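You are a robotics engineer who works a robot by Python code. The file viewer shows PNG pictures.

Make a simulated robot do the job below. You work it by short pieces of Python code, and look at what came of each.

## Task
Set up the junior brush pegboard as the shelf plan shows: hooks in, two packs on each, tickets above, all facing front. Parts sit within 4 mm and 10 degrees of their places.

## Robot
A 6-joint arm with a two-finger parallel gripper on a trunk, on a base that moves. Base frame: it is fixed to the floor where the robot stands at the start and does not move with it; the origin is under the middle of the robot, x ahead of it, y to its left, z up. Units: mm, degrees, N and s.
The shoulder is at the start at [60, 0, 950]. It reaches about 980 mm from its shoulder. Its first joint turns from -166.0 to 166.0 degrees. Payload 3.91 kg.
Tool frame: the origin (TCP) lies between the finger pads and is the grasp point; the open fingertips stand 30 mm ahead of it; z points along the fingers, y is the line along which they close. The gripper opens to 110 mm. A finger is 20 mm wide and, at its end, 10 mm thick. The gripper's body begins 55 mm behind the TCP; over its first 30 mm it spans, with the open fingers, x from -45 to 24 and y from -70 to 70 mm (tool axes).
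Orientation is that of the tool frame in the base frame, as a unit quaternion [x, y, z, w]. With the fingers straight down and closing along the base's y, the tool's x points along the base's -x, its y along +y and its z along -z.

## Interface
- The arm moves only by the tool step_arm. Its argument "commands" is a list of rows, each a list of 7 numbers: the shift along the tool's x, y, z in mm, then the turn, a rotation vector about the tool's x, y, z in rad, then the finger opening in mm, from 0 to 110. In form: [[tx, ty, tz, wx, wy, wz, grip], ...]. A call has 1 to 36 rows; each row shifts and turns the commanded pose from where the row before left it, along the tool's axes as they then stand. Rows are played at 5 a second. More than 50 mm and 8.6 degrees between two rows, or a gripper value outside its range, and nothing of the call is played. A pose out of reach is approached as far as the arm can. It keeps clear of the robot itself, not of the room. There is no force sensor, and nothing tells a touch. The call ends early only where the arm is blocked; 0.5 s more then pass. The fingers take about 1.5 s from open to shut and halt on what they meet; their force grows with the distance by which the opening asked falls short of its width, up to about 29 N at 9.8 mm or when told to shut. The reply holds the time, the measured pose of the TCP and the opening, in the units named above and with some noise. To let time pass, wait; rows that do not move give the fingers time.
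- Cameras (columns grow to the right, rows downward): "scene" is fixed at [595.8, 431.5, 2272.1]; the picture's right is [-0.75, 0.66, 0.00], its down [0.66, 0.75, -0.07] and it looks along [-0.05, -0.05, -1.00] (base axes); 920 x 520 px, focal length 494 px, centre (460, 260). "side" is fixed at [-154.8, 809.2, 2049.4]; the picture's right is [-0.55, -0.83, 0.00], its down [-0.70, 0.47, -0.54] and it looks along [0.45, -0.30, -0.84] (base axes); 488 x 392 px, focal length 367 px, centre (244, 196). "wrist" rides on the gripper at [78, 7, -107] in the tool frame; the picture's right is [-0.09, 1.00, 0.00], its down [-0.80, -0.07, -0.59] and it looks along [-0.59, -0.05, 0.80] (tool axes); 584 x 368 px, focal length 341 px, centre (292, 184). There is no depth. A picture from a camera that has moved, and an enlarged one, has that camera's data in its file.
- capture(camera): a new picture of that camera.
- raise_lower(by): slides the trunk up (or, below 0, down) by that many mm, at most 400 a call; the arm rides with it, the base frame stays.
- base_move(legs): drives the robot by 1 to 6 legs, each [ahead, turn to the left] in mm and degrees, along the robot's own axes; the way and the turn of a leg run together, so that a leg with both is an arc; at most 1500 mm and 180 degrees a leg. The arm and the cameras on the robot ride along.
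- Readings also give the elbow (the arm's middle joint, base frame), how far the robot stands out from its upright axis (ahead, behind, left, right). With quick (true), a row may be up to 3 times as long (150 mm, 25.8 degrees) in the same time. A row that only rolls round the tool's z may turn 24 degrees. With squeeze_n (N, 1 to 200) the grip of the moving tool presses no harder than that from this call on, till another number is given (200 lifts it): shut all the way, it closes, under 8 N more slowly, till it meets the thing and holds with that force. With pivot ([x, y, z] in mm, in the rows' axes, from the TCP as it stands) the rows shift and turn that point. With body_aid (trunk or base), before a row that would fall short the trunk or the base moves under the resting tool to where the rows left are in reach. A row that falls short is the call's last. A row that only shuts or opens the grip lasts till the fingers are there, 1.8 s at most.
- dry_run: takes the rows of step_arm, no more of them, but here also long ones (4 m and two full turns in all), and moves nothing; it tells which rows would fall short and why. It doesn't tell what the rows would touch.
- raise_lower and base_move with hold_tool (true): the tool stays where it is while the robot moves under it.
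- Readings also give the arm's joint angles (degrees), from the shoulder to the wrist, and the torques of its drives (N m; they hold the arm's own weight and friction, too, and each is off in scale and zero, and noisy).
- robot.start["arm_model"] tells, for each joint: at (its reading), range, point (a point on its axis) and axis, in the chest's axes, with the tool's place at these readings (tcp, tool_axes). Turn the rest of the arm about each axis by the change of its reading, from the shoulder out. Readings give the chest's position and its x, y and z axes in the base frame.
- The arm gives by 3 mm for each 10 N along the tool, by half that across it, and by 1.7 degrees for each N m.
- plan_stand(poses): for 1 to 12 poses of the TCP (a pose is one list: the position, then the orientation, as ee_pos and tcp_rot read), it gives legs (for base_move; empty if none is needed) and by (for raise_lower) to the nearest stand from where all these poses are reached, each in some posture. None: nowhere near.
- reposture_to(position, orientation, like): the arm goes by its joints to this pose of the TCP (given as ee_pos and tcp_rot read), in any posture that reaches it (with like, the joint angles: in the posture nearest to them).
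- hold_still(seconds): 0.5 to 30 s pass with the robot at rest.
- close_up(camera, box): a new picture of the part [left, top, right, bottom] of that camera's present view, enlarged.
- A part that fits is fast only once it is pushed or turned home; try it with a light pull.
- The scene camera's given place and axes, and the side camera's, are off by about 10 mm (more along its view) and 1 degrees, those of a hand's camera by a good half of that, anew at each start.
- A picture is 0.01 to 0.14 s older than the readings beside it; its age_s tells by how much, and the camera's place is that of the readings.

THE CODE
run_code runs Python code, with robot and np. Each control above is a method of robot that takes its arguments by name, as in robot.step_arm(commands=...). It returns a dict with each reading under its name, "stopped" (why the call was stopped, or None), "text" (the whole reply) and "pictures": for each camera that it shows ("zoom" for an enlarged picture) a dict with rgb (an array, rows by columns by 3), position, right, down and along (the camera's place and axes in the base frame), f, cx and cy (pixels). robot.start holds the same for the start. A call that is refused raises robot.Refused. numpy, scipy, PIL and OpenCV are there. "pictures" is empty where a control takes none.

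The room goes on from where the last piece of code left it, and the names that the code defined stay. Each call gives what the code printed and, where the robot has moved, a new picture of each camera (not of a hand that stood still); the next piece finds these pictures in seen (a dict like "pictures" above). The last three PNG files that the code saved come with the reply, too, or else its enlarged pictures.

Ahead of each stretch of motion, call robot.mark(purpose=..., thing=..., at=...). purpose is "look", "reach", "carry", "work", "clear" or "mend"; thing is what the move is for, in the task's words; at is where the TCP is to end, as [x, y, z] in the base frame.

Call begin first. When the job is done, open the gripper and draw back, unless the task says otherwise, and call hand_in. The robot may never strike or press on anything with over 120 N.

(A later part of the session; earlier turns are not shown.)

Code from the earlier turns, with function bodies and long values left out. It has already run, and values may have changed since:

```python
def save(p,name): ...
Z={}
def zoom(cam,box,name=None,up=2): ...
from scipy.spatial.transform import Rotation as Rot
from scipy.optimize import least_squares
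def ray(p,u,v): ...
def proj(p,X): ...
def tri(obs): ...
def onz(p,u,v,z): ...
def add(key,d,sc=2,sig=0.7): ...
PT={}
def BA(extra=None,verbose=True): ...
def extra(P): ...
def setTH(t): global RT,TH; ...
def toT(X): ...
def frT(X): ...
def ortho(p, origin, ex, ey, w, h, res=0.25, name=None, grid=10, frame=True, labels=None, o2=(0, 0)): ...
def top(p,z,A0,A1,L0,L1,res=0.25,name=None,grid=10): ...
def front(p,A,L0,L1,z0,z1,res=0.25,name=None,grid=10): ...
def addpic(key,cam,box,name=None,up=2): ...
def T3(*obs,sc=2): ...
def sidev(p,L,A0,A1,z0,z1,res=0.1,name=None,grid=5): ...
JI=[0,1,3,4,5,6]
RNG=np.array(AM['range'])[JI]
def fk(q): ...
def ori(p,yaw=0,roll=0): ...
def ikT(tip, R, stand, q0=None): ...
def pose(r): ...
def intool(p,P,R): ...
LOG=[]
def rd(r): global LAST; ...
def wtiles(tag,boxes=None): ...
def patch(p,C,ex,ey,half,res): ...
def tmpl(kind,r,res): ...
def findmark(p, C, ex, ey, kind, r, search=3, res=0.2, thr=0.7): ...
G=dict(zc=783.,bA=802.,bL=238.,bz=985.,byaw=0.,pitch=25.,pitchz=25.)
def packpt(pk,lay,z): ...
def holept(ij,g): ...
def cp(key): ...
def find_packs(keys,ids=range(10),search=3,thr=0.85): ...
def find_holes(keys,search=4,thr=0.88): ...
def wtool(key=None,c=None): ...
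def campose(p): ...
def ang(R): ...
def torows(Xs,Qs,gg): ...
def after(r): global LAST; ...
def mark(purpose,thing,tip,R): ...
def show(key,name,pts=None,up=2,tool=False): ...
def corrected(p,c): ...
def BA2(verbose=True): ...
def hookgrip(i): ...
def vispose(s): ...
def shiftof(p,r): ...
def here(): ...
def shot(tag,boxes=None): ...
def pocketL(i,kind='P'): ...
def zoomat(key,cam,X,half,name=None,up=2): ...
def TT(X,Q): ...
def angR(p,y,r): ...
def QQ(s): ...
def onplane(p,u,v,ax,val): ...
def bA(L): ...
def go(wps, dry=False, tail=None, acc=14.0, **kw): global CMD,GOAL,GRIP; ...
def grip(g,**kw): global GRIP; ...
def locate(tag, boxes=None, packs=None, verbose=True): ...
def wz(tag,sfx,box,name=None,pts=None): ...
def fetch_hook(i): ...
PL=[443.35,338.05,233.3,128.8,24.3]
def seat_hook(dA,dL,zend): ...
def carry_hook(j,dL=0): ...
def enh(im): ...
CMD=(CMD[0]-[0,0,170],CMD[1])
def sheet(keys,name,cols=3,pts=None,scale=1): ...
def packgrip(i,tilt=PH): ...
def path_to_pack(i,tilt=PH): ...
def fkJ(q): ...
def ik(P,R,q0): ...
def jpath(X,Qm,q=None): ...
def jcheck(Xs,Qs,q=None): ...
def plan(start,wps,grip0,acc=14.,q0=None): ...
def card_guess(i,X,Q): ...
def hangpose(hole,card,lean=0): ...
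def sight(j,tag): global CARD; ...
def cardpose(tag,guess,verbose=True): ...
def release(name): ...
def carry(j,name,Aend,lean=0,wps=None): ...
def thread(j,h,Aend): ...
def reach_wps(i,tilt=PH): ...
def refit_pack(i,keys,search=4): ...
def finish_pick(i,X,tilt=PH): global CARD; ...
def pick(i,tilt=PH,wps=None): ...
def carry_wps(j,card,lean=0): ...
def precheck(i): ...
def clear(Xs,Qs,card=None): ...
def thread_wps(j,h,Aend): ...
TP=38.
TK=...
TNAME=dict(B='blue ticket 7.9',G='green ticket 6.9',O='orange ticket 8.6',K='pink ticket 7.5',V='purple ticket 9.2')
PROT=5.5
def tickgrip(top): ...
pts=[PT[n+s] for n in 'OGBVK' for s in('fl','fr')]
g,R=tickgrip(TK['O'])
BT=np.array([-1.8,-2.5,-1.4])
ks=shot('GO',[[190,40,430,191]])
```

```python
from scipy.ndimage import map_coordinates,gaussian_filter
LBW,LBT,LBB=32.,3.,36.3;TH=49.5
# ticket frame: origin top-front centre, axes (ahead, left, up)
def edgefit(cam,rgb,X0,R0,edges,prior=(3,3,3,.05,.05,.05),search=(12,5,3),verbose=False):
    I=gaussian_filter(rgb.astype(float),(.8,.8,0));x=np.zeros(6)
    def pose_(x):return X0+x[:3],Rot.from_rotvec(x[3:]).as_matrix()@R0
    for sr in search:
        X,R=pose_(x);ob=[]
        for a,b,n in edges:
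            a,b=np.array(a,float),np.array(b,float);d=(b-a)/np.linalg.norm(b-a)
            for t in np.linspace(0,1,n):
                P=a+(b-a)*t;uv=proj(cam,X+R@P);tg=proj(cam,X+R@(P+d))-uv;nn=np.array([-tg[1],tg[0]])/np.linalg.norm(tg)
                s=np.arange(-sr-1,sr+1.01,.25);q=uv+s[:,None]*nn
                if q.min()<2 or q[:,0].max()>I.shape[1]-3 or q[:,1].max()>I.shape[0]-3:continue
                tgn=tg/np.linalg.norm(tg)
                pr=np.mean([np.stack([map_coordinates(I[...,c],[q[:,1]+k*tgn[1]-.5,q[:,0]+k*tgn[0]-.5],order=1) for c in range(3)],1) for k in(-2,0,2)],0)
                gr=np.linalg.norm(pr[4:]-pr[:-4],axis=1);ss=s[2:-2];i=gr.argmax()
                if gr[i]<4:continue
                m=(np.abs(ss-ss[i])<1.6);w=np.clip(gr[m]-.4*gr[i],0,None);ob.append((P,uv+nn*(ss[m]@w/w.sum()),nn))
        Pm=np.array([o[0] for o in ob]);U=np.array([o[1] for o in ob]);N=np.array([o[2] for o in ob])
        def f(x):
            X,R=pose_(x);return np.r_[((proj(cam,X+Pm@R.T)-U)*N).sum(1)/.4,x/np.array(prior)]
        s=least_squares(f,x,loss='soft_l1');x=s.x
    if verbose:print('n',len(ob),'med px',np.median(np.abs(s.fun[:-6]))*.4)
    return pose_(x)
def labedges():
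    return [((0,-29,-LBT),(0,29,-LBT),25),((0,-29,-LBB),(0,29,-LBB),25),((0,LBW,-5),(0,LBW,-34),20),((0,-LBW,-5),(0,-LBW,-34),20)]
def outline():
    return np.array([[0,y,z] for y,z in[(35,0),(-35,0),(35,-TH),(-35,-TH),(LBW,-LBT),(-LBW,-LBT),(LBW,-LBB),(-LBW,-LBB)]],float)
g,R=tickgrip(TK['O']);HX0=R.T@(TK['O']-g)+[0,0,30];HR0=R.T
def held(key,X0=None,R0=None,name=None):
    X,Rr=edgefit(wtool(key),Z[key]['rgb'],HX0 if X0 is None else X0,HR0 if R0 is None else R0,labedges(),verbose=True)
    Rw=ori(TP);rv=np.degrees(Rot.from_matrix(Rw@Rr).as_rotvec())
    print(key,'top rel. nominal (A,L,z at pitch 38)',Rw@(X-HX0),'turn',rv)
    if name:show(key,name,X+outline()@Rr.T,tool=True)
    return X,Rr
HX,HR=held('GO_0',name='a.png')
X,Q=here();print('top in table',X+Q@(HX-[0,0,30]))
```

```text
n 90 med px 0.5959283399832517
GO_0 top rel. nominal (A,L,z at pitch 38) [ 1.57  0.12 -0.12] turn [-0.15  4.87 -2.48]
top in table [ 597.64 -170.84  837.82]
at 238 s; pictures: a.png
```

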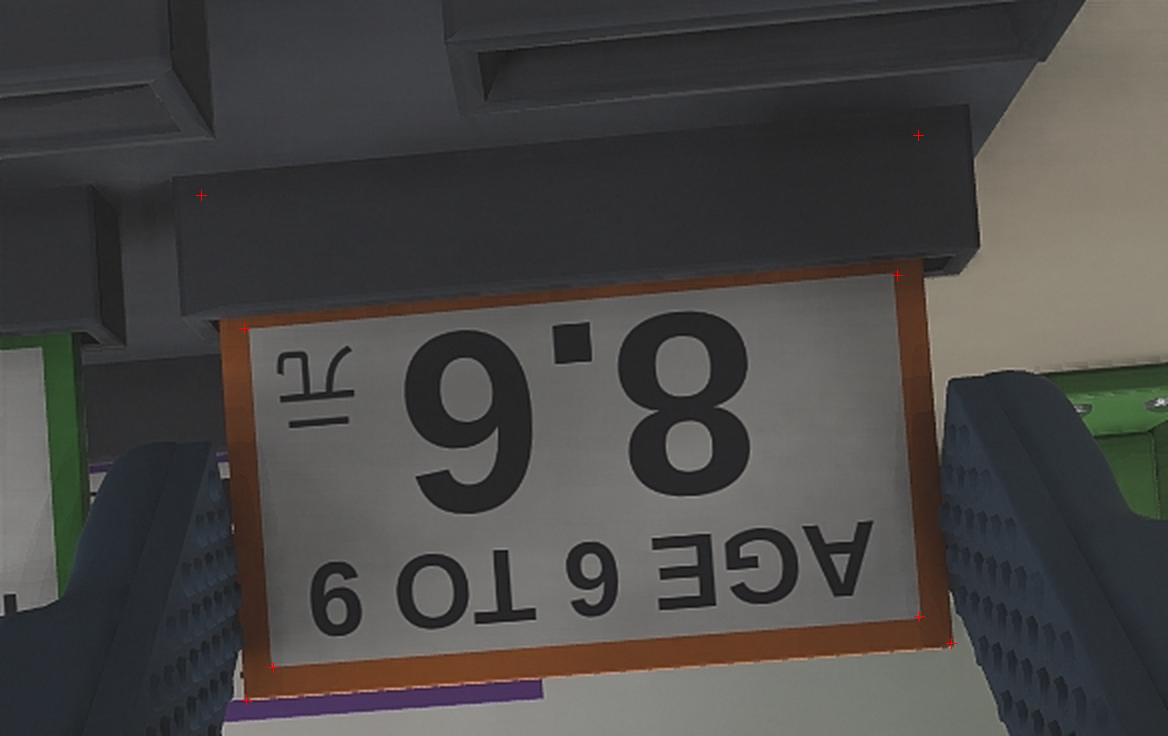

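```python
def tedges(D,bottom=False,sides=True):
    w,t,b,h=D
    E=[((0,-29,-t),(0,29,-t),25),((0,-29,-b),(0,29,-b),25),((0,w,-5),(0,w,-34),20),((0,-w,-5),(0,-w,-34),20),((0,-32,0.05),(0,32,0.05),25)]
    if sides:E+=[((0,35,-24),(0,35,-34),8),((0,-35,-24),(0,-35,-34),8)]
    if bottom:E+=[((0,-32,-h),(0,32,-h),25),((0,35,-36),(0,35,-46),8),((0,-35,-36),(0,-35,-46),8)]
    return [(np.array(a,float)*(1-t)+np.array(b,float)*t,(np.array(b,float)-a)/np.linalg.norm(np.array(b,float)-a)) for a,b,n in E for t in np.linspace(0,1,n)]
def edgeobs(cam,I,P,d,sr):
    uv=proj(cam,P);tg=proj(cam,P+d)-uv;tg/=np.linalg.norm(tg);nn=np.array([-tg[1],tg[0]])
    s=np.arange(-sr-1,sr+1.01,.25);q=uv+s[:,None]*nn
    if q.min()<2 or q[:,0].max()>I.shape[1]-3 or q[:,1].max()>I.shape[0]-3:return None
    pr=np.mean([np.stack([map_coordinates(I[...,c],[q[:,1]+k*tg[1]-.5,q[:,0]+k*tg[0]-.5],order=1) for c in range(3)],1) for k in(-2,0,2)],0)
    gr=np.linalg.norm(pr[4:]-pr[:-4],axis=1);ss=s[2:-2];i=gr.argmax()
    if gr[i]<3:return None
    m=(np.abs(ss-ss[i])<1.6);w=np.clip(gr[m]-.4*gr[i],0,None);return uv+nn*(ss[m]@w/w.sum()),nn
TD=np.array([32,3,36.3,49.5])
def tfit(cam,rgb,X0,R0,free=0.001,bottom=False,search=(6,4,3,2),prior=(3,3,3,.08,.08,.08)):
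    I=gaussian_filter(rgb.astype(float),(.8,.8,0));x=np.zeros(10);pr=np.r_[prior,np.ones(4)*free]
    def pose_(x):return X0+x[:3],Rot.from_rotvec(x[3:6]).as_matrix()@R0
    for sr in search:
        X,R=pose_(x);E=tedges(TD+x[6:],bottom);ob=[(i,edgeobs(cam,I,X+R@P,R@d,sr)) for i,(P,d) in enumerate(E)];ob=[o for o in ob if o[1] is not None]
        ii=[o[0] for o in ob];U=np.array([o[1][0] for o in ob]);N=np.array([o[1][1] for o in ob])
        def f(x):
            X,R=pose_(x);Pm=np.array([e[0] for e in tedges(TD+x[6:],bottom)])[ii];return np.r_[((proj(cam,X+Pm@R.T)-U)*N).sum(1)/.25,x/pr]
        s=least_squares(f,x,loss='soft_l1',x_scale=pr);x=s.x
    print(' n',len(ob),'med px',(np.median(np.abs(s.fun[:-10]))*.25).round(2),'dims',TD+x[6:])
    return pose_(x)
def held(key,X0=None,R0=None,name=None,**kw):
    X,Rr=tfit(wtool(key),Z[key]['rgb'],HX0 if X0 is None else X0,HR0 if R0 is None else R0,**kw)
    Rw=ori(TP);rv=np.degrees(Rot.from_matrix(Rw@Rr).as_rotvec())
    print(key,'top rel. nominal (A,L,z at pitch 38)',Rw@(X-HX0),'turn',rv)
    if name:show(key,name,X+outline()@Rr.T,tool=True)
    return X,Rr
HX,HR=held('GO_0',name='a.png',free=1.)
X,Q=here();print('top in table',X+Q@(HX-[0,0,30]))
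for k in('TO_0',):
    c=cp(k);Xb,Rb=tfit(c,Z[k]['rgb'],frT(TK['O']+[0,0,.8]),RT,free=1.);print(toT(Xb),np.degrees(Rot.from_matrix(RT.T@Rb).as_rotvec()))
```

```text
n 131 med px 0.07 dims [32.08  2.98 37.07 49.5 ]
GO_0 top rel. nominal (A,L,z at pitch 38) [ 1.08 -0.1  -0.  ] turn [ 0.02  0.07 -0.47]
top in table [ 597.15 -171.06  837.93]
 n 131 med px 0.04 dims [32.07  2.94 37.02 49.5 ]
[ 597.04 -170.25  837.79] [-0.05  0.13 -0.28]
at 238 s; pictures: a.png
```

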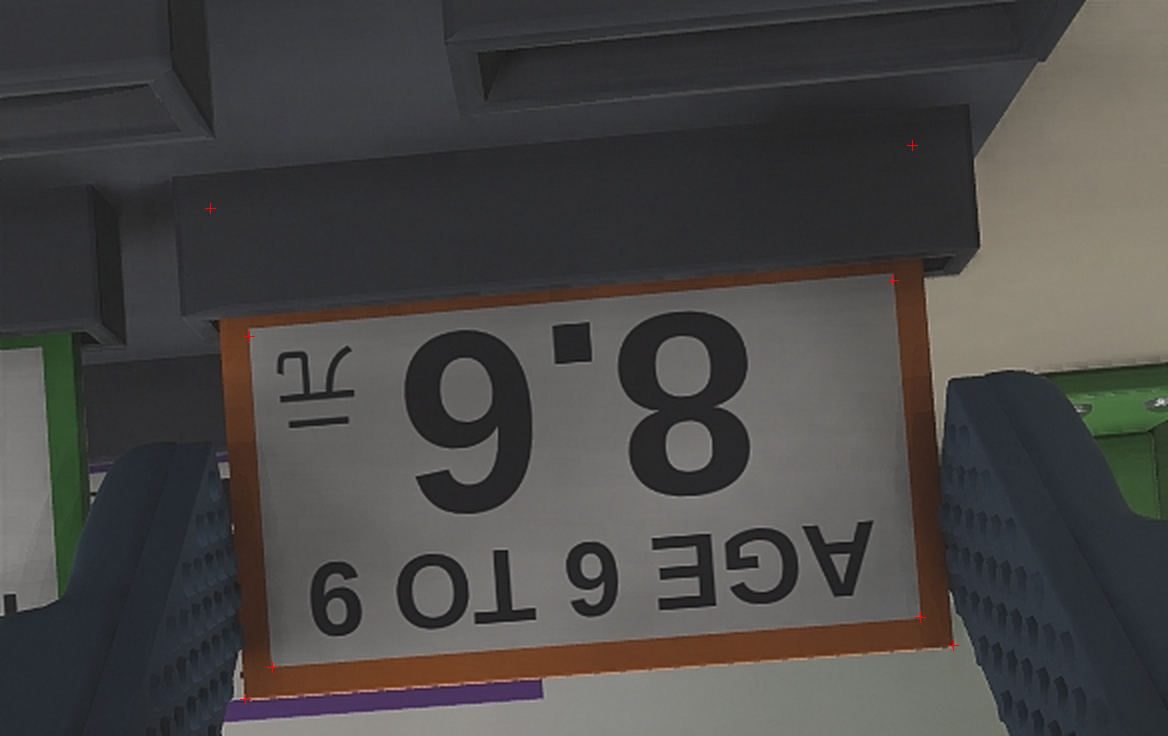

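```python
TD=np.array([32.07,2.96,37.04,50.]);LBB=37.;TH=50.
HX,HR=held('GO_0')
print(RNG)
Ls=LAST
for tz in(700,740,770,800,830):
    LAST=dict(Ls);LAST['chest position']=[*Ls['chest position'][:2],tz]
    print('trunk',tz)
    for nm,p,Rr in [(n,tickgrip(TK[n])[0],ori(38)) for n in 'GBKV']+[(f'j{j}',np.array([bA(PL[j])-7,PL[j],1175.]),ori(34)) for j in (0,2,4)]+[(f'j{j}pre',np.array([bA(PL[j])-90,PL[j],1190.]),ori(34)) for j in (0,2,4)]:
        try:
            q0=np.array(Ls['joint angles'])[JI] if nm[0]!='j' else np.array([30,0,90,0,40,-60.])
            o=jpath([p],[Rr],q0)[0];print('  ',nm,o.round(0))
        except Exception as e:print(nm,e)
LAST=Ls
```

```text
n 131 med px 0.06 dims [32.07  2.96 37.04 50.  ]
GO_0 top rel. nominal (A,L,z at pitch 38) [ 1.07 -0.1  -0.02] turn [ 0.03  0.11 -0.46]
[[-164.  164.]
 [ -84.  118.]
 [   2.  147.]
 [-164.  164.]
 [-115.  115.]
 [-172.  172.]]
trunk 700
   G [ 62.  27.  80.  55.  57. -87.   0.]
   B [ 65.  40.  58.  52.  65. -81.   0.]
   K [ 58.  39.  59.  51.  59. -76.   0.]
   V [ 54.  28.  79.  54.  51. -81.   0.]
   j0 [-22.  38.   3. -18.  85.  14.  15.]
   j2 [ 3. 24. 29.  2. 71. -2.  0.]
   j4 [ 27.  41.  -0.  21.  87. -17.  25.]
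   j0pre [-26.  16.  37. -22.  74.  22.   0.]
   j2pre [ 4.  8. 50.  3. 66. -3.  0.]
   j4pre [ 32.  22.  29.  26.  79. -24.   0.]
trunk 740
   G [ 62.  29.  84.  59.  54. -92.   0.]
   B [ 65.  41.  63.  54.  62. -86.   0.]
   K [ 58.  40.  64.  54.  56. -82.   0.]
   V [ 54.  29.  83.  58.  48. -87.   0.]
   j0 [-22.  25.  35. -20.  67.  21.   0.]
   j2 [ 3. 16. 49.  3. 59. -3.  0.]
   j4 [ 27.  30.  25.  23.  73. -23.   0.]
   j0pre [-26.  10.  54. -24.  65.  26.   0.]
   j2pre [ 4.  3. 63.  3. 58. -3.  0.]
   j4pre [ 32.  14.  49.  28.  68. -30.   0.]
trunk 770
   G [ 62.  30.  86.  61.  52. -96.   0.]
   B [ 65.  42.  66.  56.  59. -90.   0.]
   K [ 58.  41.  67.  56.  54. -86.   0.]
   V [ 54.  31.  86.  62.  46. -92.   0.]
   j0 [-22.  20.  48. -21.  60.  24.   0.]
   j2 [ 3. 13. 58.  3. 53. -3.  0.]
   j4 [ 27.  24.  42.  24.  63. -27.   0.]
   j0pre [-26.   8.  63. -25.  59.  29.   0.]
   j2pre [ 4.  1. 71.  3. 52. -4.  0.]
   j4pre [ 32.  11.  58.  29.  62. -33.   0.]
trunk 800
   G [  62.   32.   88.   64.   50. -101.    0.]
   B [ 65.  43.  69.  58.  57. -93.   0.]
   K [ 58.  42.  70.  58.  52. -90.   0.]
   V [ 54.  32.  88.  65.  44. -96.   0.]
   j0 [-22.  17.  57. -23.  54.  27.   0.]
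   j2 [ 3. 11. 66.  3. 47. -3.  0.]
   j4 [ 27.  21.  52.  26.  57. -30.   0.]
   j0pre [-26.   6.  70. -27.  54.  32.   0.]
   j2pre [ 4. -1. 78.  4. 47. -4.  0.]
   j4pre [ 32.   9.  66.  31.  57. -37.   0.]
trunk 830
   G [  62.   34.   90.   67.   49. -105.    0.]
   B [ 65.  45.  71.  60.  56. -97.   0.]
   K [ 58.  44.  72.  61.  50. -93.   0.]
   V [  54.   34.   90.   69.   43. -101.    0.]
   j0 [-22.  16.  64. -25.  49.  30.   0.]
   j2 [ 3. 10. 72.  3. 42. -4.  0.]
   j4 [ 27.  19.  60.  28.  52. -34.   0.]
   j0pre [-26.   4.  77. -29.  50.  35.   0.]
   j2pre [ 4. -2. 84.  4. 42. -5.  0.]
   j4pre [ 32.   7.  73.  33.  53. -40.   0.]
at 238 s; pictures: none, as the robot has not moved
```

```python
def tplace(j,gap,pitch,HX,HR,dA=0.,dL=0.):
    # tip pose that puts the middle of the ticket's lower edge 'gap' above the pocket's mouth
    R=ori(pitch);b=HX-[0,0,30]+HR@[1.5,0,-TH]
    return np.array([bA(PL[j])-5+dA,PL[j]-.2+dL,1136.5+gap])-R@b,R
pe,Re=tplace(3,-13,35,HX,HR)
mark('carry',TNAME['O'],pe,Re)
go([dict(p=CMD[0]+[0,0,24],R=CMD[1],v=14)])
shot('LO',[[190,30,430,181]]);HX2,HR2=held('LO_0',HX,HR,name='a.png',bottom=True,free=1.)
if np.abs(HX2-HX).max()<1.5 and LAST['gripper_width']>66:
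    z0=LAST['chest position'][2];X0=here()[0]
    r=robot.raise_lower(by=210);dz=r['chest position'][2]-z0
    CMD=(CMD[0]+[0,0,dz],CMD[1]);GOAL=CMD;after(r);print(dz,r['stopped'])
```

```text
t 239.2 tip [ 596.4  -170.82  843.91] ang [38.09 -0.06 -0.02] err [-2.92 -2.95 -1.51] [-0.02  0.09 -0.06] read-cam [-0.53  0.38 -0.11] w 69.0 q [ 57.  14.  78.  48.  63. -70.] z 588.7  
 n 161 med px 0.04 dims [32.08  2.91 37.01 50.31]
LO_0 top rel. nominal (A,L,z at pitch 38) [ 1.05 -0.16 -0.06] turn [ 0.11  0.   -0.19]
t 242.3 tip [ 597.28 -171.01 1053.37] ang [38.07 -0.   -0.1 ] err [-2.04 -3.14 -3.15] [-0.1   0.07 -0.  ] read-cam [-0.01 -0.25  0.33] w 69.0 q [ 57.  14.  78.  48.  63. -70.] z 799.8  
211.0999999999999 None
at 242 s; pictures: scene, wrist, side, a.png
```

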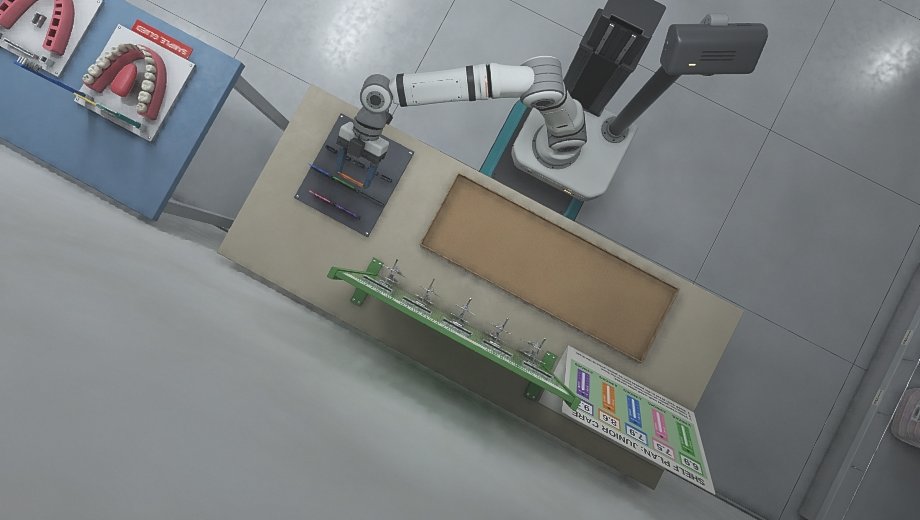

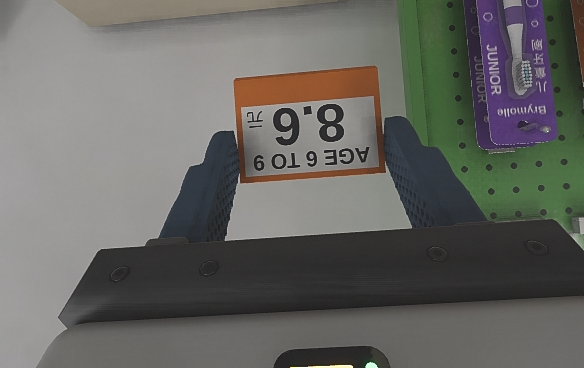

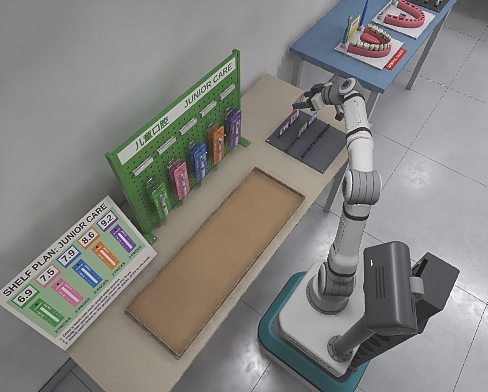

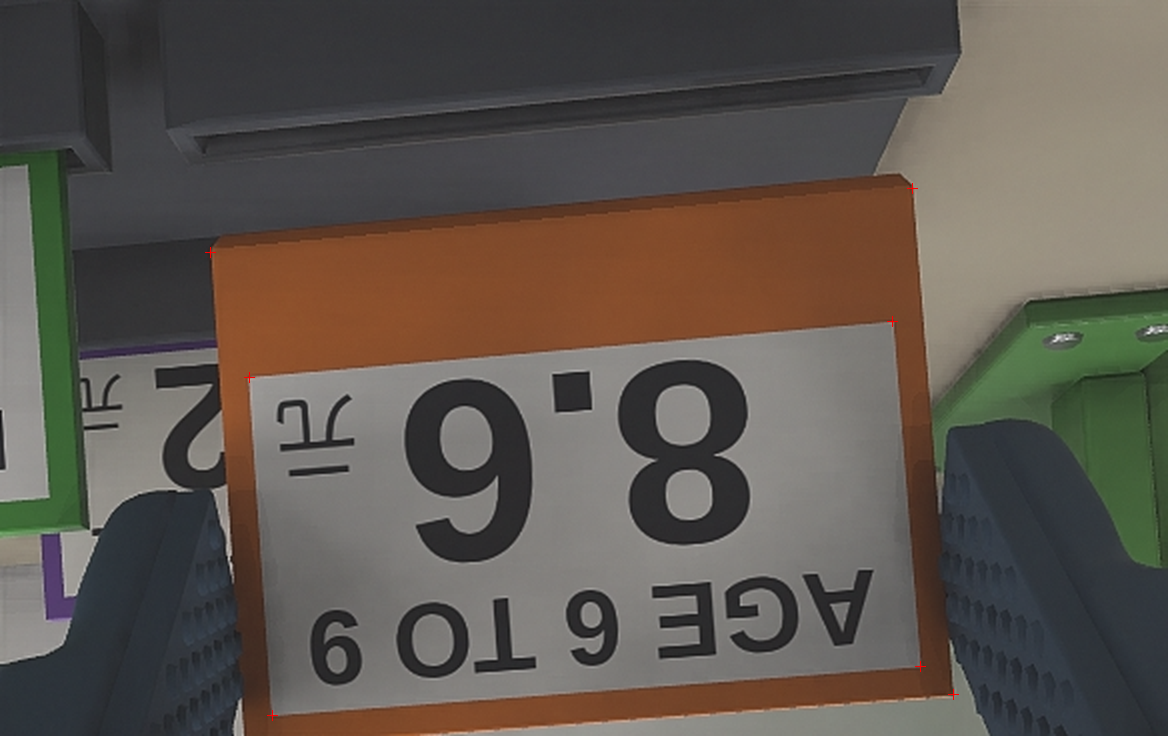

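```python
TD=np.array([32.07,2.94,37.03,50.3]);TH=51.8
shot('LO2',[[185,32,435,190]]);HX,HR=held('LO2_0',HX,HR,name='a.png')
BU=np.array([-2.0,-2.7,-2.7])
p,R=tplace(3,5,35,HX,HR,dA=-1.5);print(p)
w=[dict(p=p-BU+[-95,-25,14],R=R,b=70),dict(p=p-BU+[-18,0,2],R=R,b=12,v=30),dict(p=p-BU,R=R,v=12)]
Xs,Qs,o=go(w,dry=True);clear(Xs,Qs);print(Xs.round(0))
```

```text
n 131 med px 0.04 dims [32.07  2.94 37.03 50.3 ]
LO2_0 top rel. nominal (A,L,z at pitch 38) [ 1.08 -0.18 -0.04] turn [ 0.13  0.06 -0.09]
[ 788.63  128.06 1176.33]
joints min [ 15.   2.  60.  15.  52. -70.   0.] max [ 57.  14.  81.  48.  63. -18.   0.] step [5. 4. 4. 5. 2. 7. 0.] end [ 15.  14.  60.  15.  52. -18.   0.] rows 13
every row is in reach
hand min z [1045, 1050, 1060, 1075, 1092, 1108, 1125, 1142, 1157, 1167, 1167, 1163, 1160, 1159] 
   max A [605, 609, 616, 628, 640, 653, 665, 678, 692, 713, 740, 768, 788, 796]
[[ 599. -168. 1057.]
 [ 603. -158. 1061.]
 [ 610. -137. 1072.]
 [ 622. -104. 1088.]
 [ 634.  -69. 1106.]
 [ 647.  -33. 1124.]
 [ 660.    3. 1142.]
 [ 672.   39. 1160.]
 [ 686.   73. 1176.]
 [ 707.  102. 1186.]
 [ 734.  118. 1187.]
 [ 762.  127. 1183.]
 [ 782.  131. 1180.]
 [ 791.  131. 1179.]]
at 242 s; pictures: scene, wrist, side, a.png
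```

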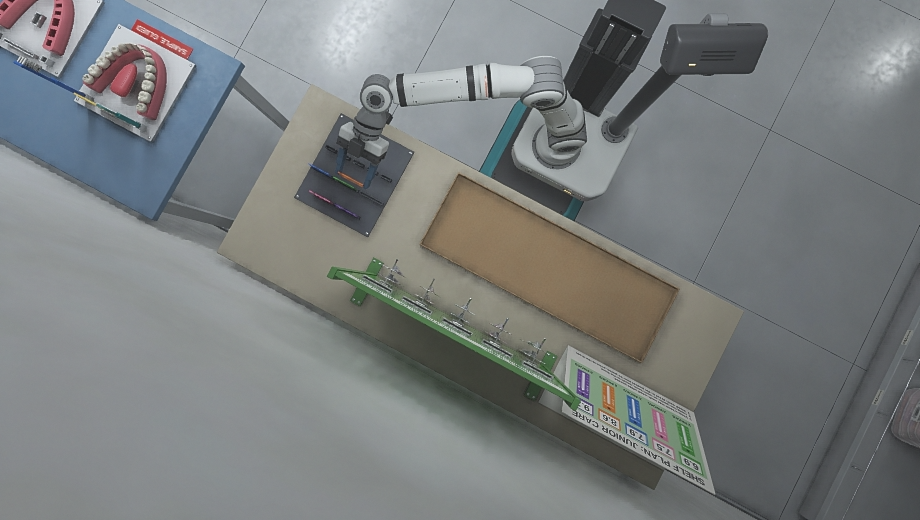

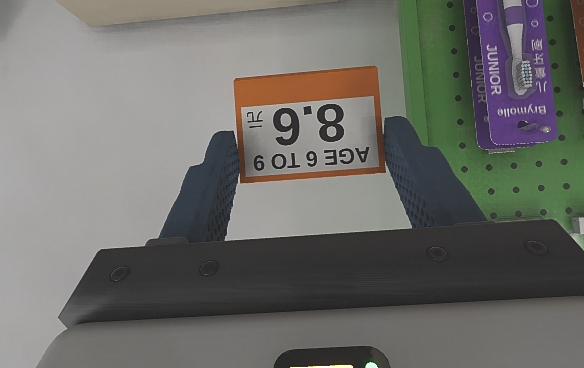

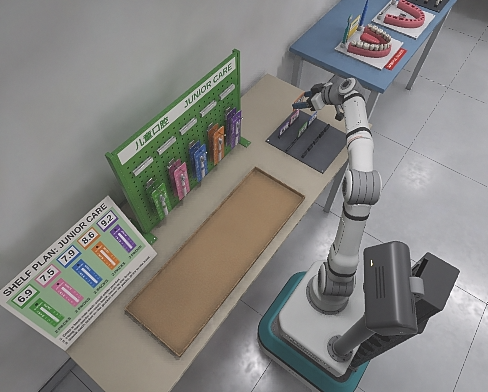

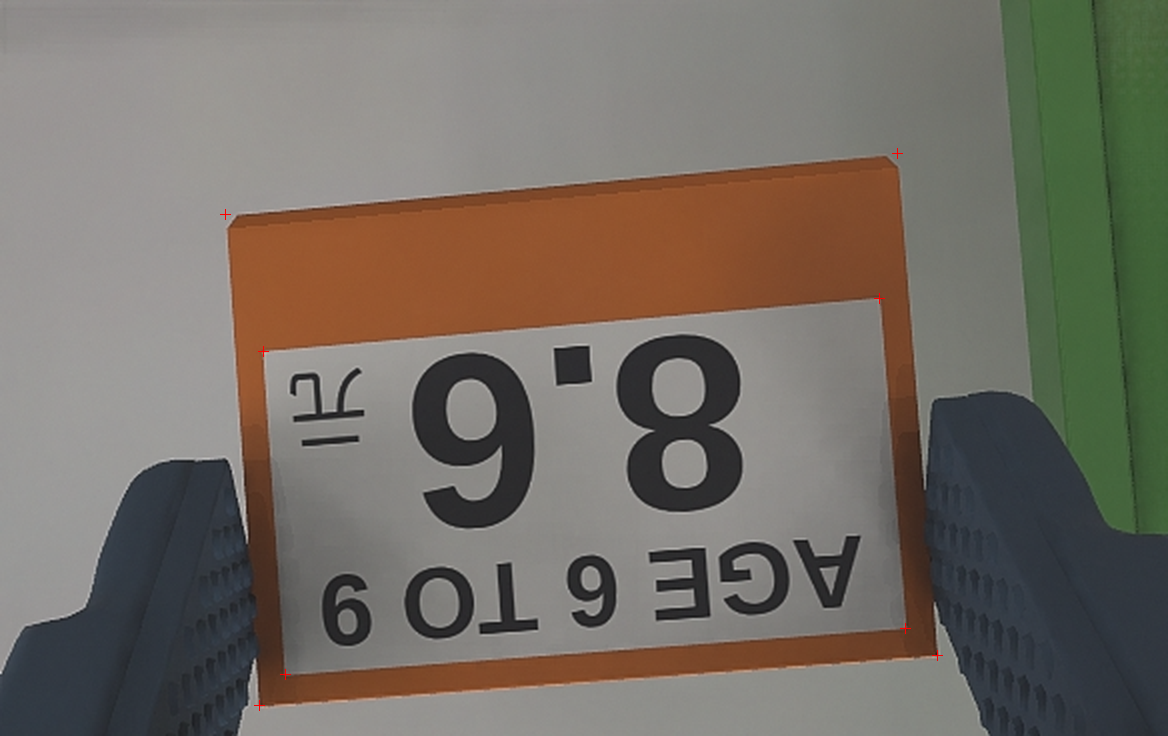

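```python
TH=52.
go(w)
X,Q=locate('PO')
shot_=wz('PO','t',[170,0,450,176]);HX,HR=held('PO_t',HX,HR,name='a.png')
def tstate(X,Q,j):
    pts=np.array([[1.5,0,-TH],[1.5,35,-TH],[1.5,-35,-TH],[1.5,0,0]]);W=X+(HX-[0,0,30]+pts@HR.T)@Q.T
    ref=np.array([[bA(w[1])-5,PL[j]-.2,1136.5] for w in W]);print('bottom mid/left/right, top mid rel. mouth centre\n',W-ref);print('finger to board',bA(X[1])-(X-10*Q[:,0])[0]);return (W-ref)[0]
tstate(X,Q,3)
zoomat('sc3','scene',[793,128,1150],20,'b.png',1)
```

```text
t 245.8 tip [ 788.74  127.71 1177.64] ang [35.19 -0.18  0.17] err [-1.9  -3.06 -1.39] [ 0.17  0.19 -0.18] read-cam [ 0.23  0.4  -0.07] w 69.0 q [ 16.  14.  61.  16.  52. -18.] z 799.9  
PO marks 7 rms 0.1 shift [-0.25 -0.87 -0.49  0.    0.   -0.01] tip [ 788.26  127.56 1176.73] [35.19 -0.18  0.15] minus cmd [-2.38 -3.2  -2.29]
 n 99 med px 0.04 dims [32.07  2.94 37.03 50.3 ]
PO_t top rel. nominal (A,L,z at pitch 38) [ 1.06 -0.17 -0.08] turn [ 0.11  0.09 -0.21]
bottom mid/left/right, top mid rel. mouth centre
 [[ -2.04  -0.43   5.15]
 [ -1.87  34.57   5.32]
 [ -2.2  -35.43   4.98]
 [ -4.5   -0.66  57.09]]
finger to board 4.632136322840779
at 246 s; pictures: scene, wrist, side, a.png, b.png
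```

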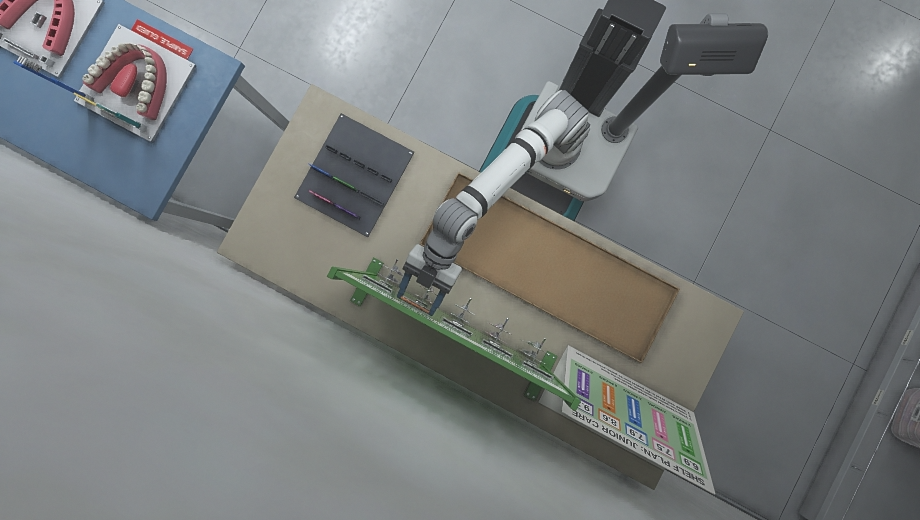

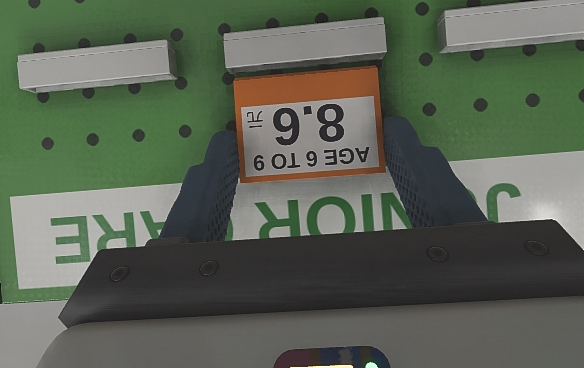

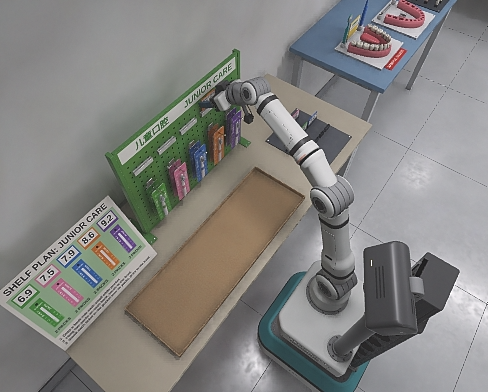

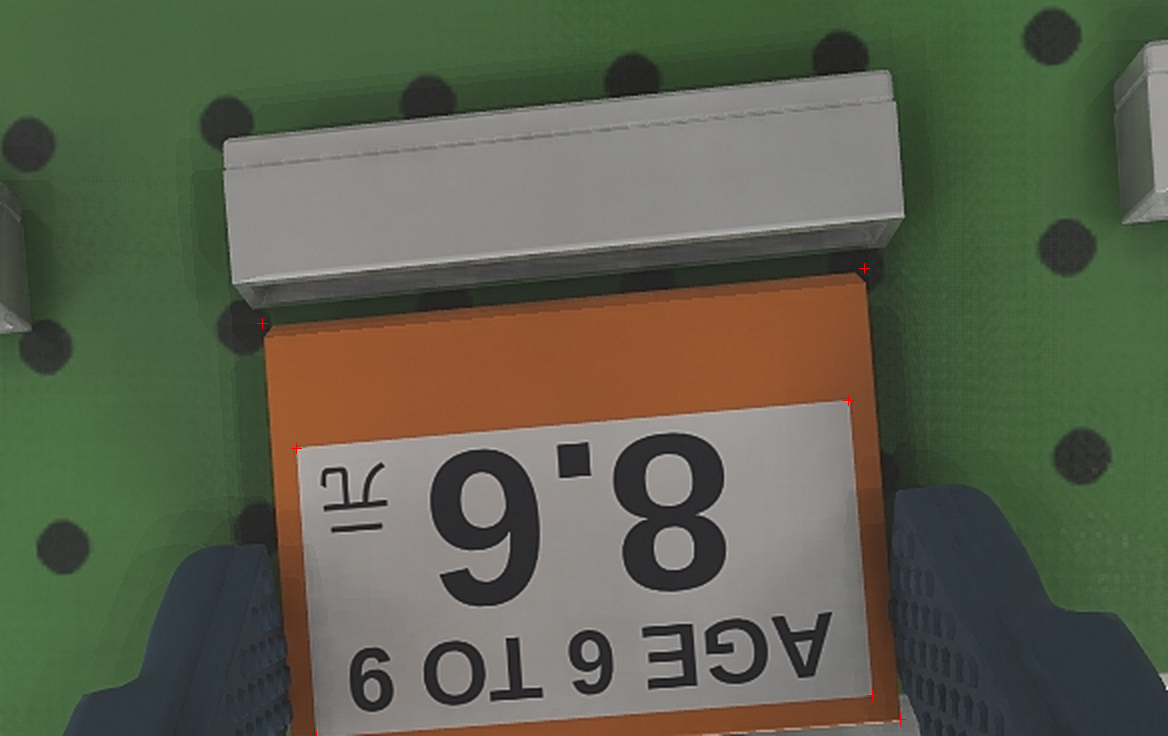

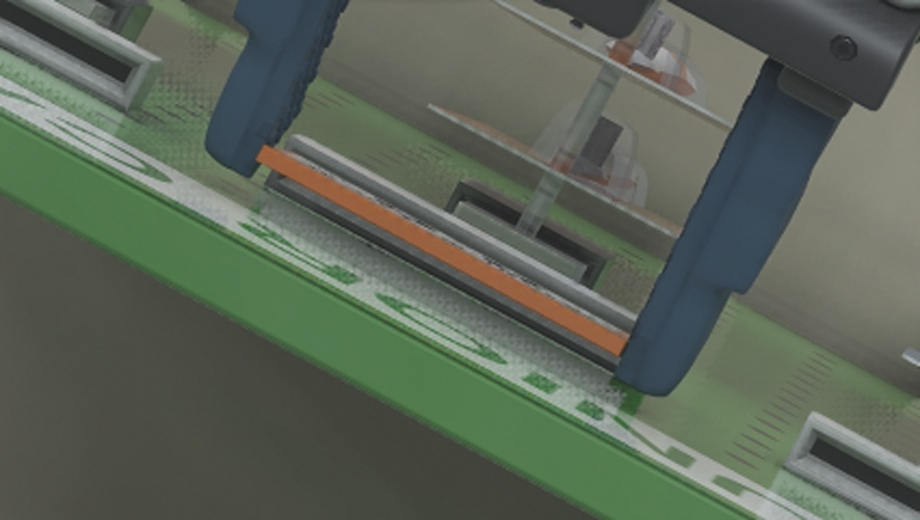

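```python
a=bA(128)
for nm,u,v,A in[('top r',234,283,a-10),('top l',904,215,a-10),('bot r',223,141,a-10),('bot l',890,70,a-10),('floor r',223,168,a-10),('floor l',893,99,a-10),('back r',256,308,a),('back l',884,248,a)]:
    print(nm,onplane('PO_t',u/2,v/2,0,A))
k=wz('PO','r',[218,50,268,82],'a.png');k=wz('PO','l',[350,35,400,67],'b.png')
```

```text
top r [ 788.65   89.83 1136.78]
top l [ 788.65  167.05 1136.67]
bot r [ 788.65   89.92 1120.32]
bot l [ 788.65  166.69 1120.29]
floor r [ 788.65   89.66 1123.42]
floor l [ 788.65  166.78 1123.56]
back r [ 798.65   90.05 1136.73]
back l [ 798.65  166.83 1136.98]
at 246 s; pictures: a.png, b.png
```

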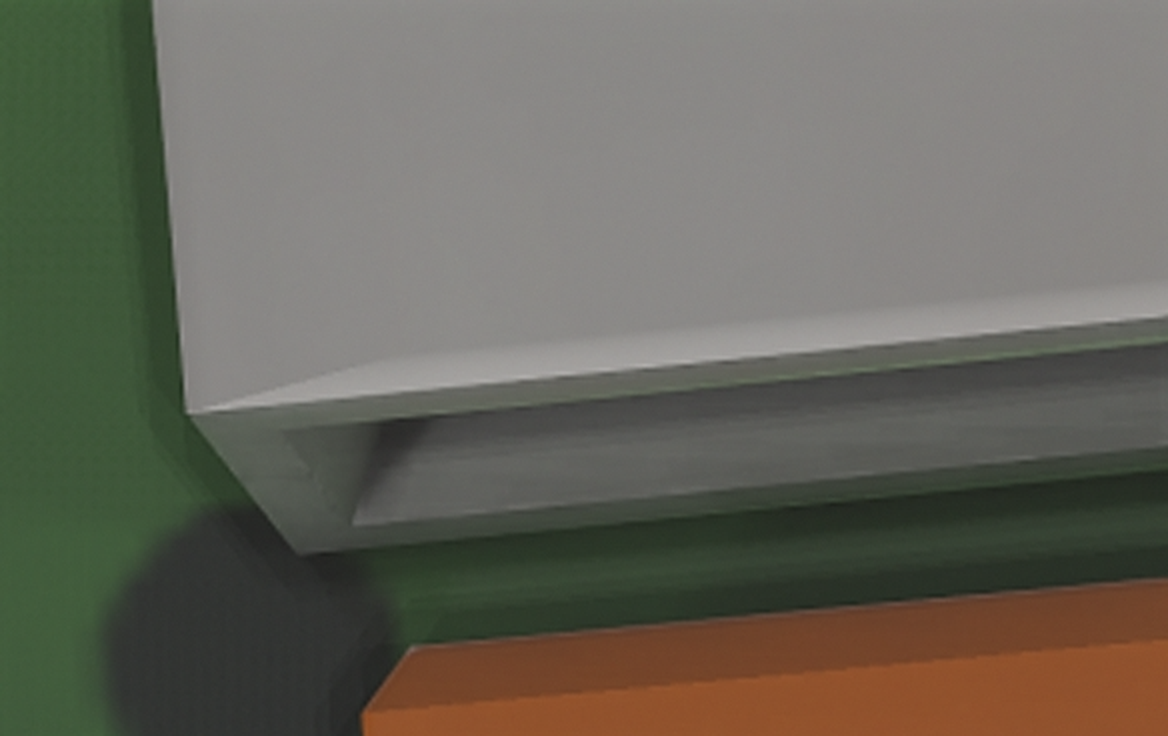

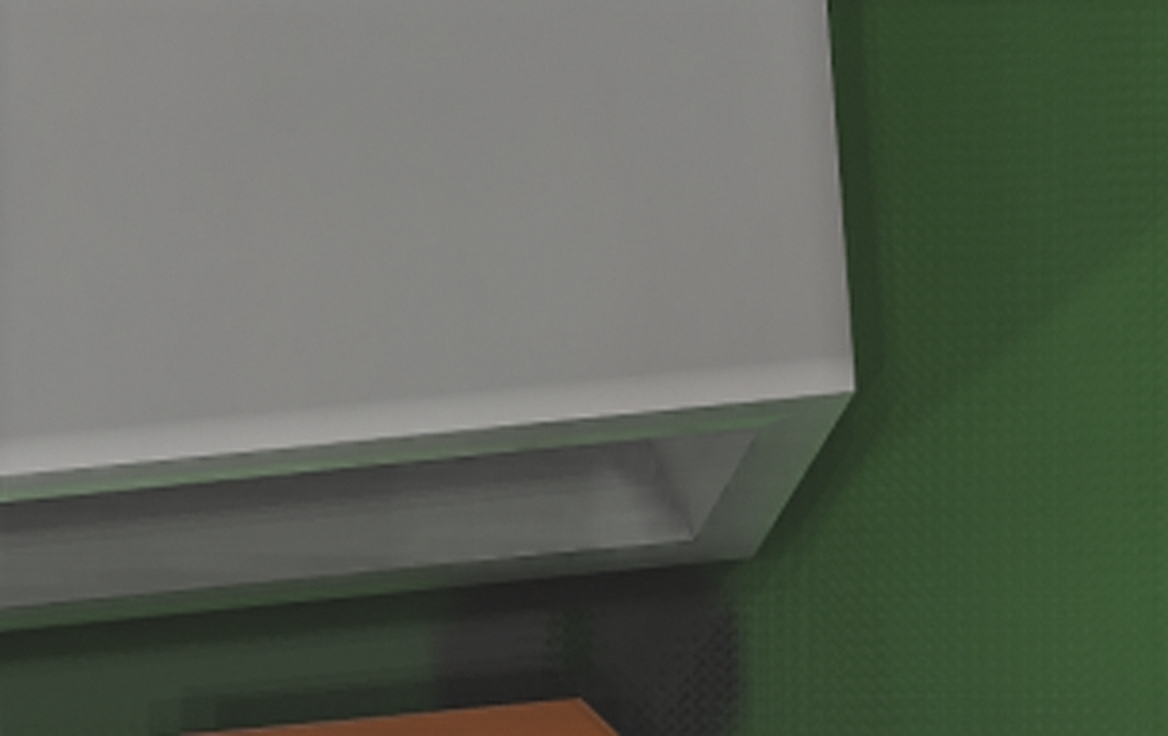

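```python
c=CMD[0].copy()
go([dict(p=c+[1.7,.6,-3.5],R=R,v=6,b=1.5),dict(p=c+[2.2,.6,-18.6],R=R,v=6)])
X,Q=locate('IO')
wz('IO','t',[170,20,450,196]);HX0_=HX.copy();HXi,HRi=held('IO_t',HX,HR,name='a.png')
def tworld(X,Q,HX,HR,j):
    pts=np.array([[1.5,0,-TH],[1.5,0,-TH+13.2],[1.5,0,0]]);W=X+(HX-[0,0,30]+pts@HR.T)@Q.T
    print('bottom, mouth level, top rel. slot floor centre\n',W-[bA(PL[j])-5,PL[j]+.1,1123.5],'turn',np.degrees(Rot.from_matrix(Q@HR).as_rotvec()),'finger to board',bA(X[1])-(X-10*Q[:,0])[0])
tworld(X,Q,HXi,HRi,3)
zoomat('sc3','scene',[793,128,1150],20,'b.png',1)
```

```text
t 247.5 tip [ 791.07  128.88 1159.86] ang [35.22 -0.13  0.16] err [-1.77 -2.48 -0.57] [ 0.16  0.22 -0.13] read-cam [-0.12  0.04  0.16] w 69.0 q [ 16.  13.  65.  16.  49. -19.] z 799.9  
IO marks 9 rms 0.13 shift [-0.84 -0.51 -0.84 -0.    0.    0.  ] tip [ 790.19  128.15 1159.29] [35.21 -0.12  0.16] minus cmd [-2.64 -3.22 -1.14]
 n 131 med px 0.11 dims [32.07  2.94 37.03 50.3 ]
IO_t top rel. nominal (A,L,z at pitch 38) [ 1.17 -0.16 -0.02] turn [ 0.11  0.46 -0.25]
bottom, mouth level, top rel. slot floor centre
 [[-0.35 -0.13  0.75]
 [-0.88 -0.19 13.94]
 [-2.46 -0.37 52.7 ]] turn [ 0.27 -2.33 -0.38] finger to board 2.6927639112866473
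at 248 s; pictures: scene, wrist, side, a.png, b.png
```

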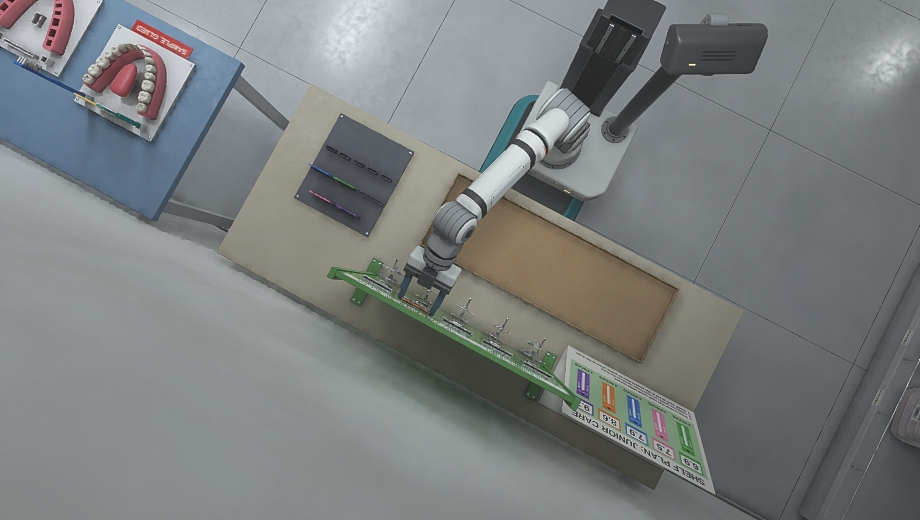

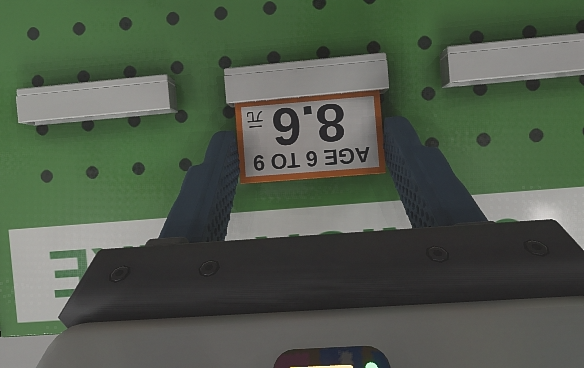

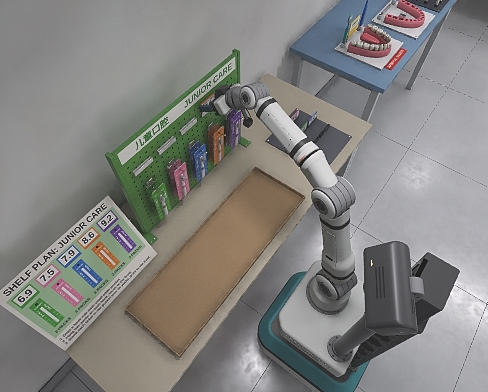

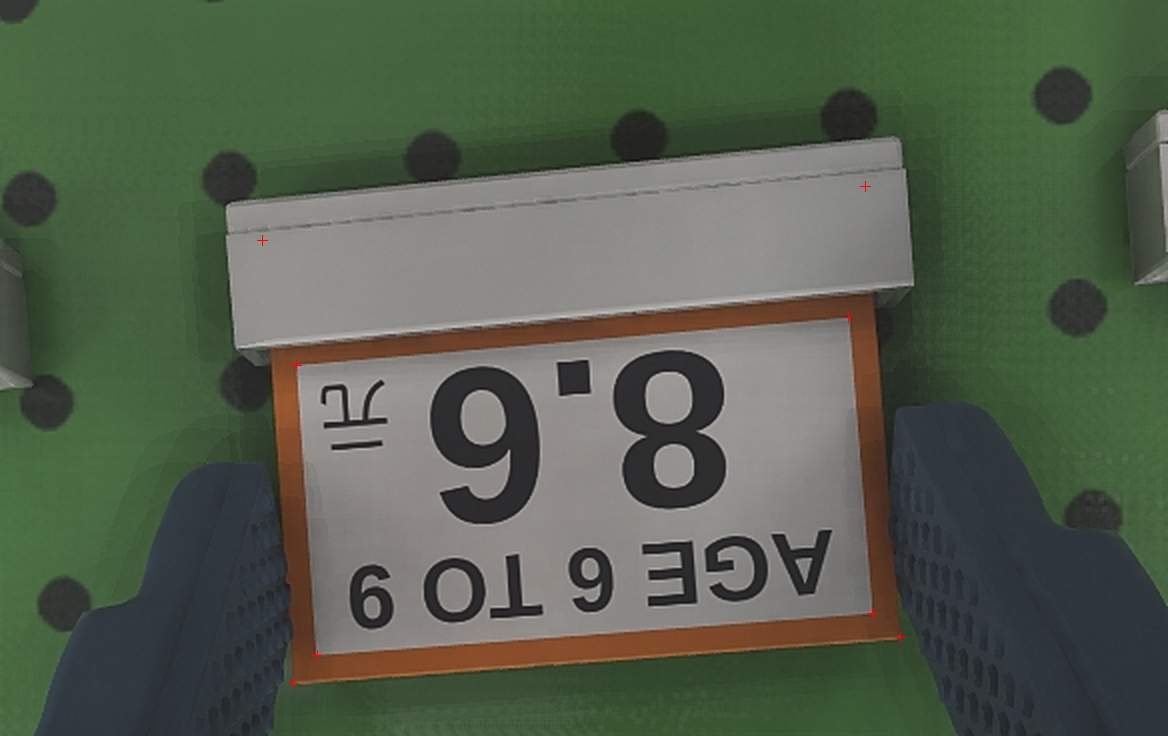

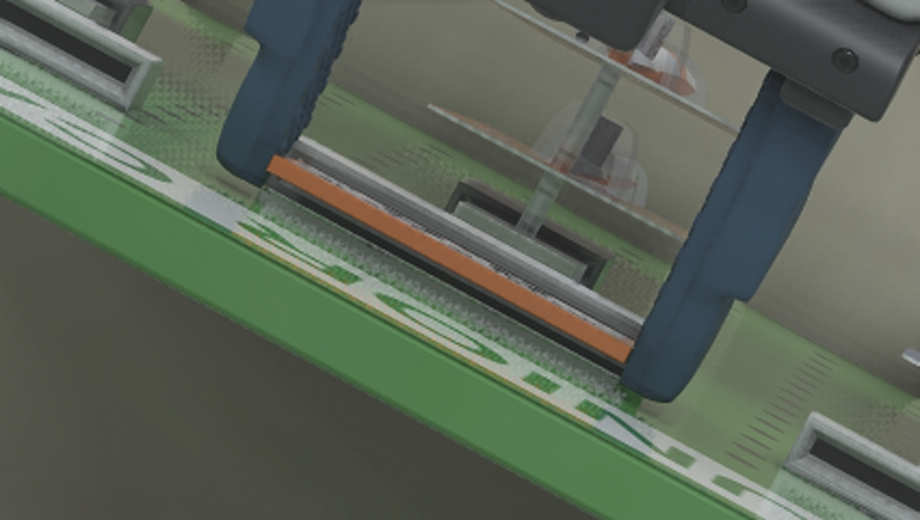

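```python
mark('work',TNAME['O'],X+[0,0,-1],R)
go([dict(p=CMD[0]+[.4,0,-1.8],R=R,v=4)])
X,Q=locate('IO2')
wz('IO2','t',[170,20,450,196]);HXi,HRi=held('IO2_t',HX,HR,name='a.png')
tworld(X,Q,HXi,HRi,3)
print([l['joint torques'] for l in LOG[-3:]])
```

```text
t 247.9 tip [ 791.05  129.1  1159.7 ] ang [35.13 -0.07  0.13] err [-2.19 -2.26  1.08] [ 0.13  0.13 -0.07] read-cam [-0.09  0.12  0.16] w 69.0 q [ 16.  13.  65.  16.  49. -20.] z 799.9  
IO2 marks 10 rms 0.19 shift [-0.71 -0.39 -0.73  0.02 -0.01 -0.01] tip [ 790.28  128.45 1159.19] [35.14 -0.08  0.12] minus cmd [-2.95 -2.91  0.56]
 n 131 med px 0.12 dims [32.07  2.94 37.03 50.3 ]
IO2_t top rel. nominal (A,L,z at pitch 38) [ 1.16 -0.16 -0.02] turn [ 0.1   0.46 -0.27]
bottom, mouth level, top rel. slot floor centre
 [[-0.22  0.15  0.66]
 [-0.77  0.1  13.85]
 [-2.4  -0.05 52.61]] turn [ 0.23 -2.4  -0.35] finger to board 2.616502070718525
[[0.48, -16.02, -0.04, -9.19, 0.31, -0.82, 0.0], [-0.39, -15.32, -0.01, -9.33, 0.38, -1.06, 0.1], [0.35, -13.48, -0.23, -7.45, 0.21, -0.76, 0.06]]
at 248 s; pictures: scene, wrist, side, a.png
```

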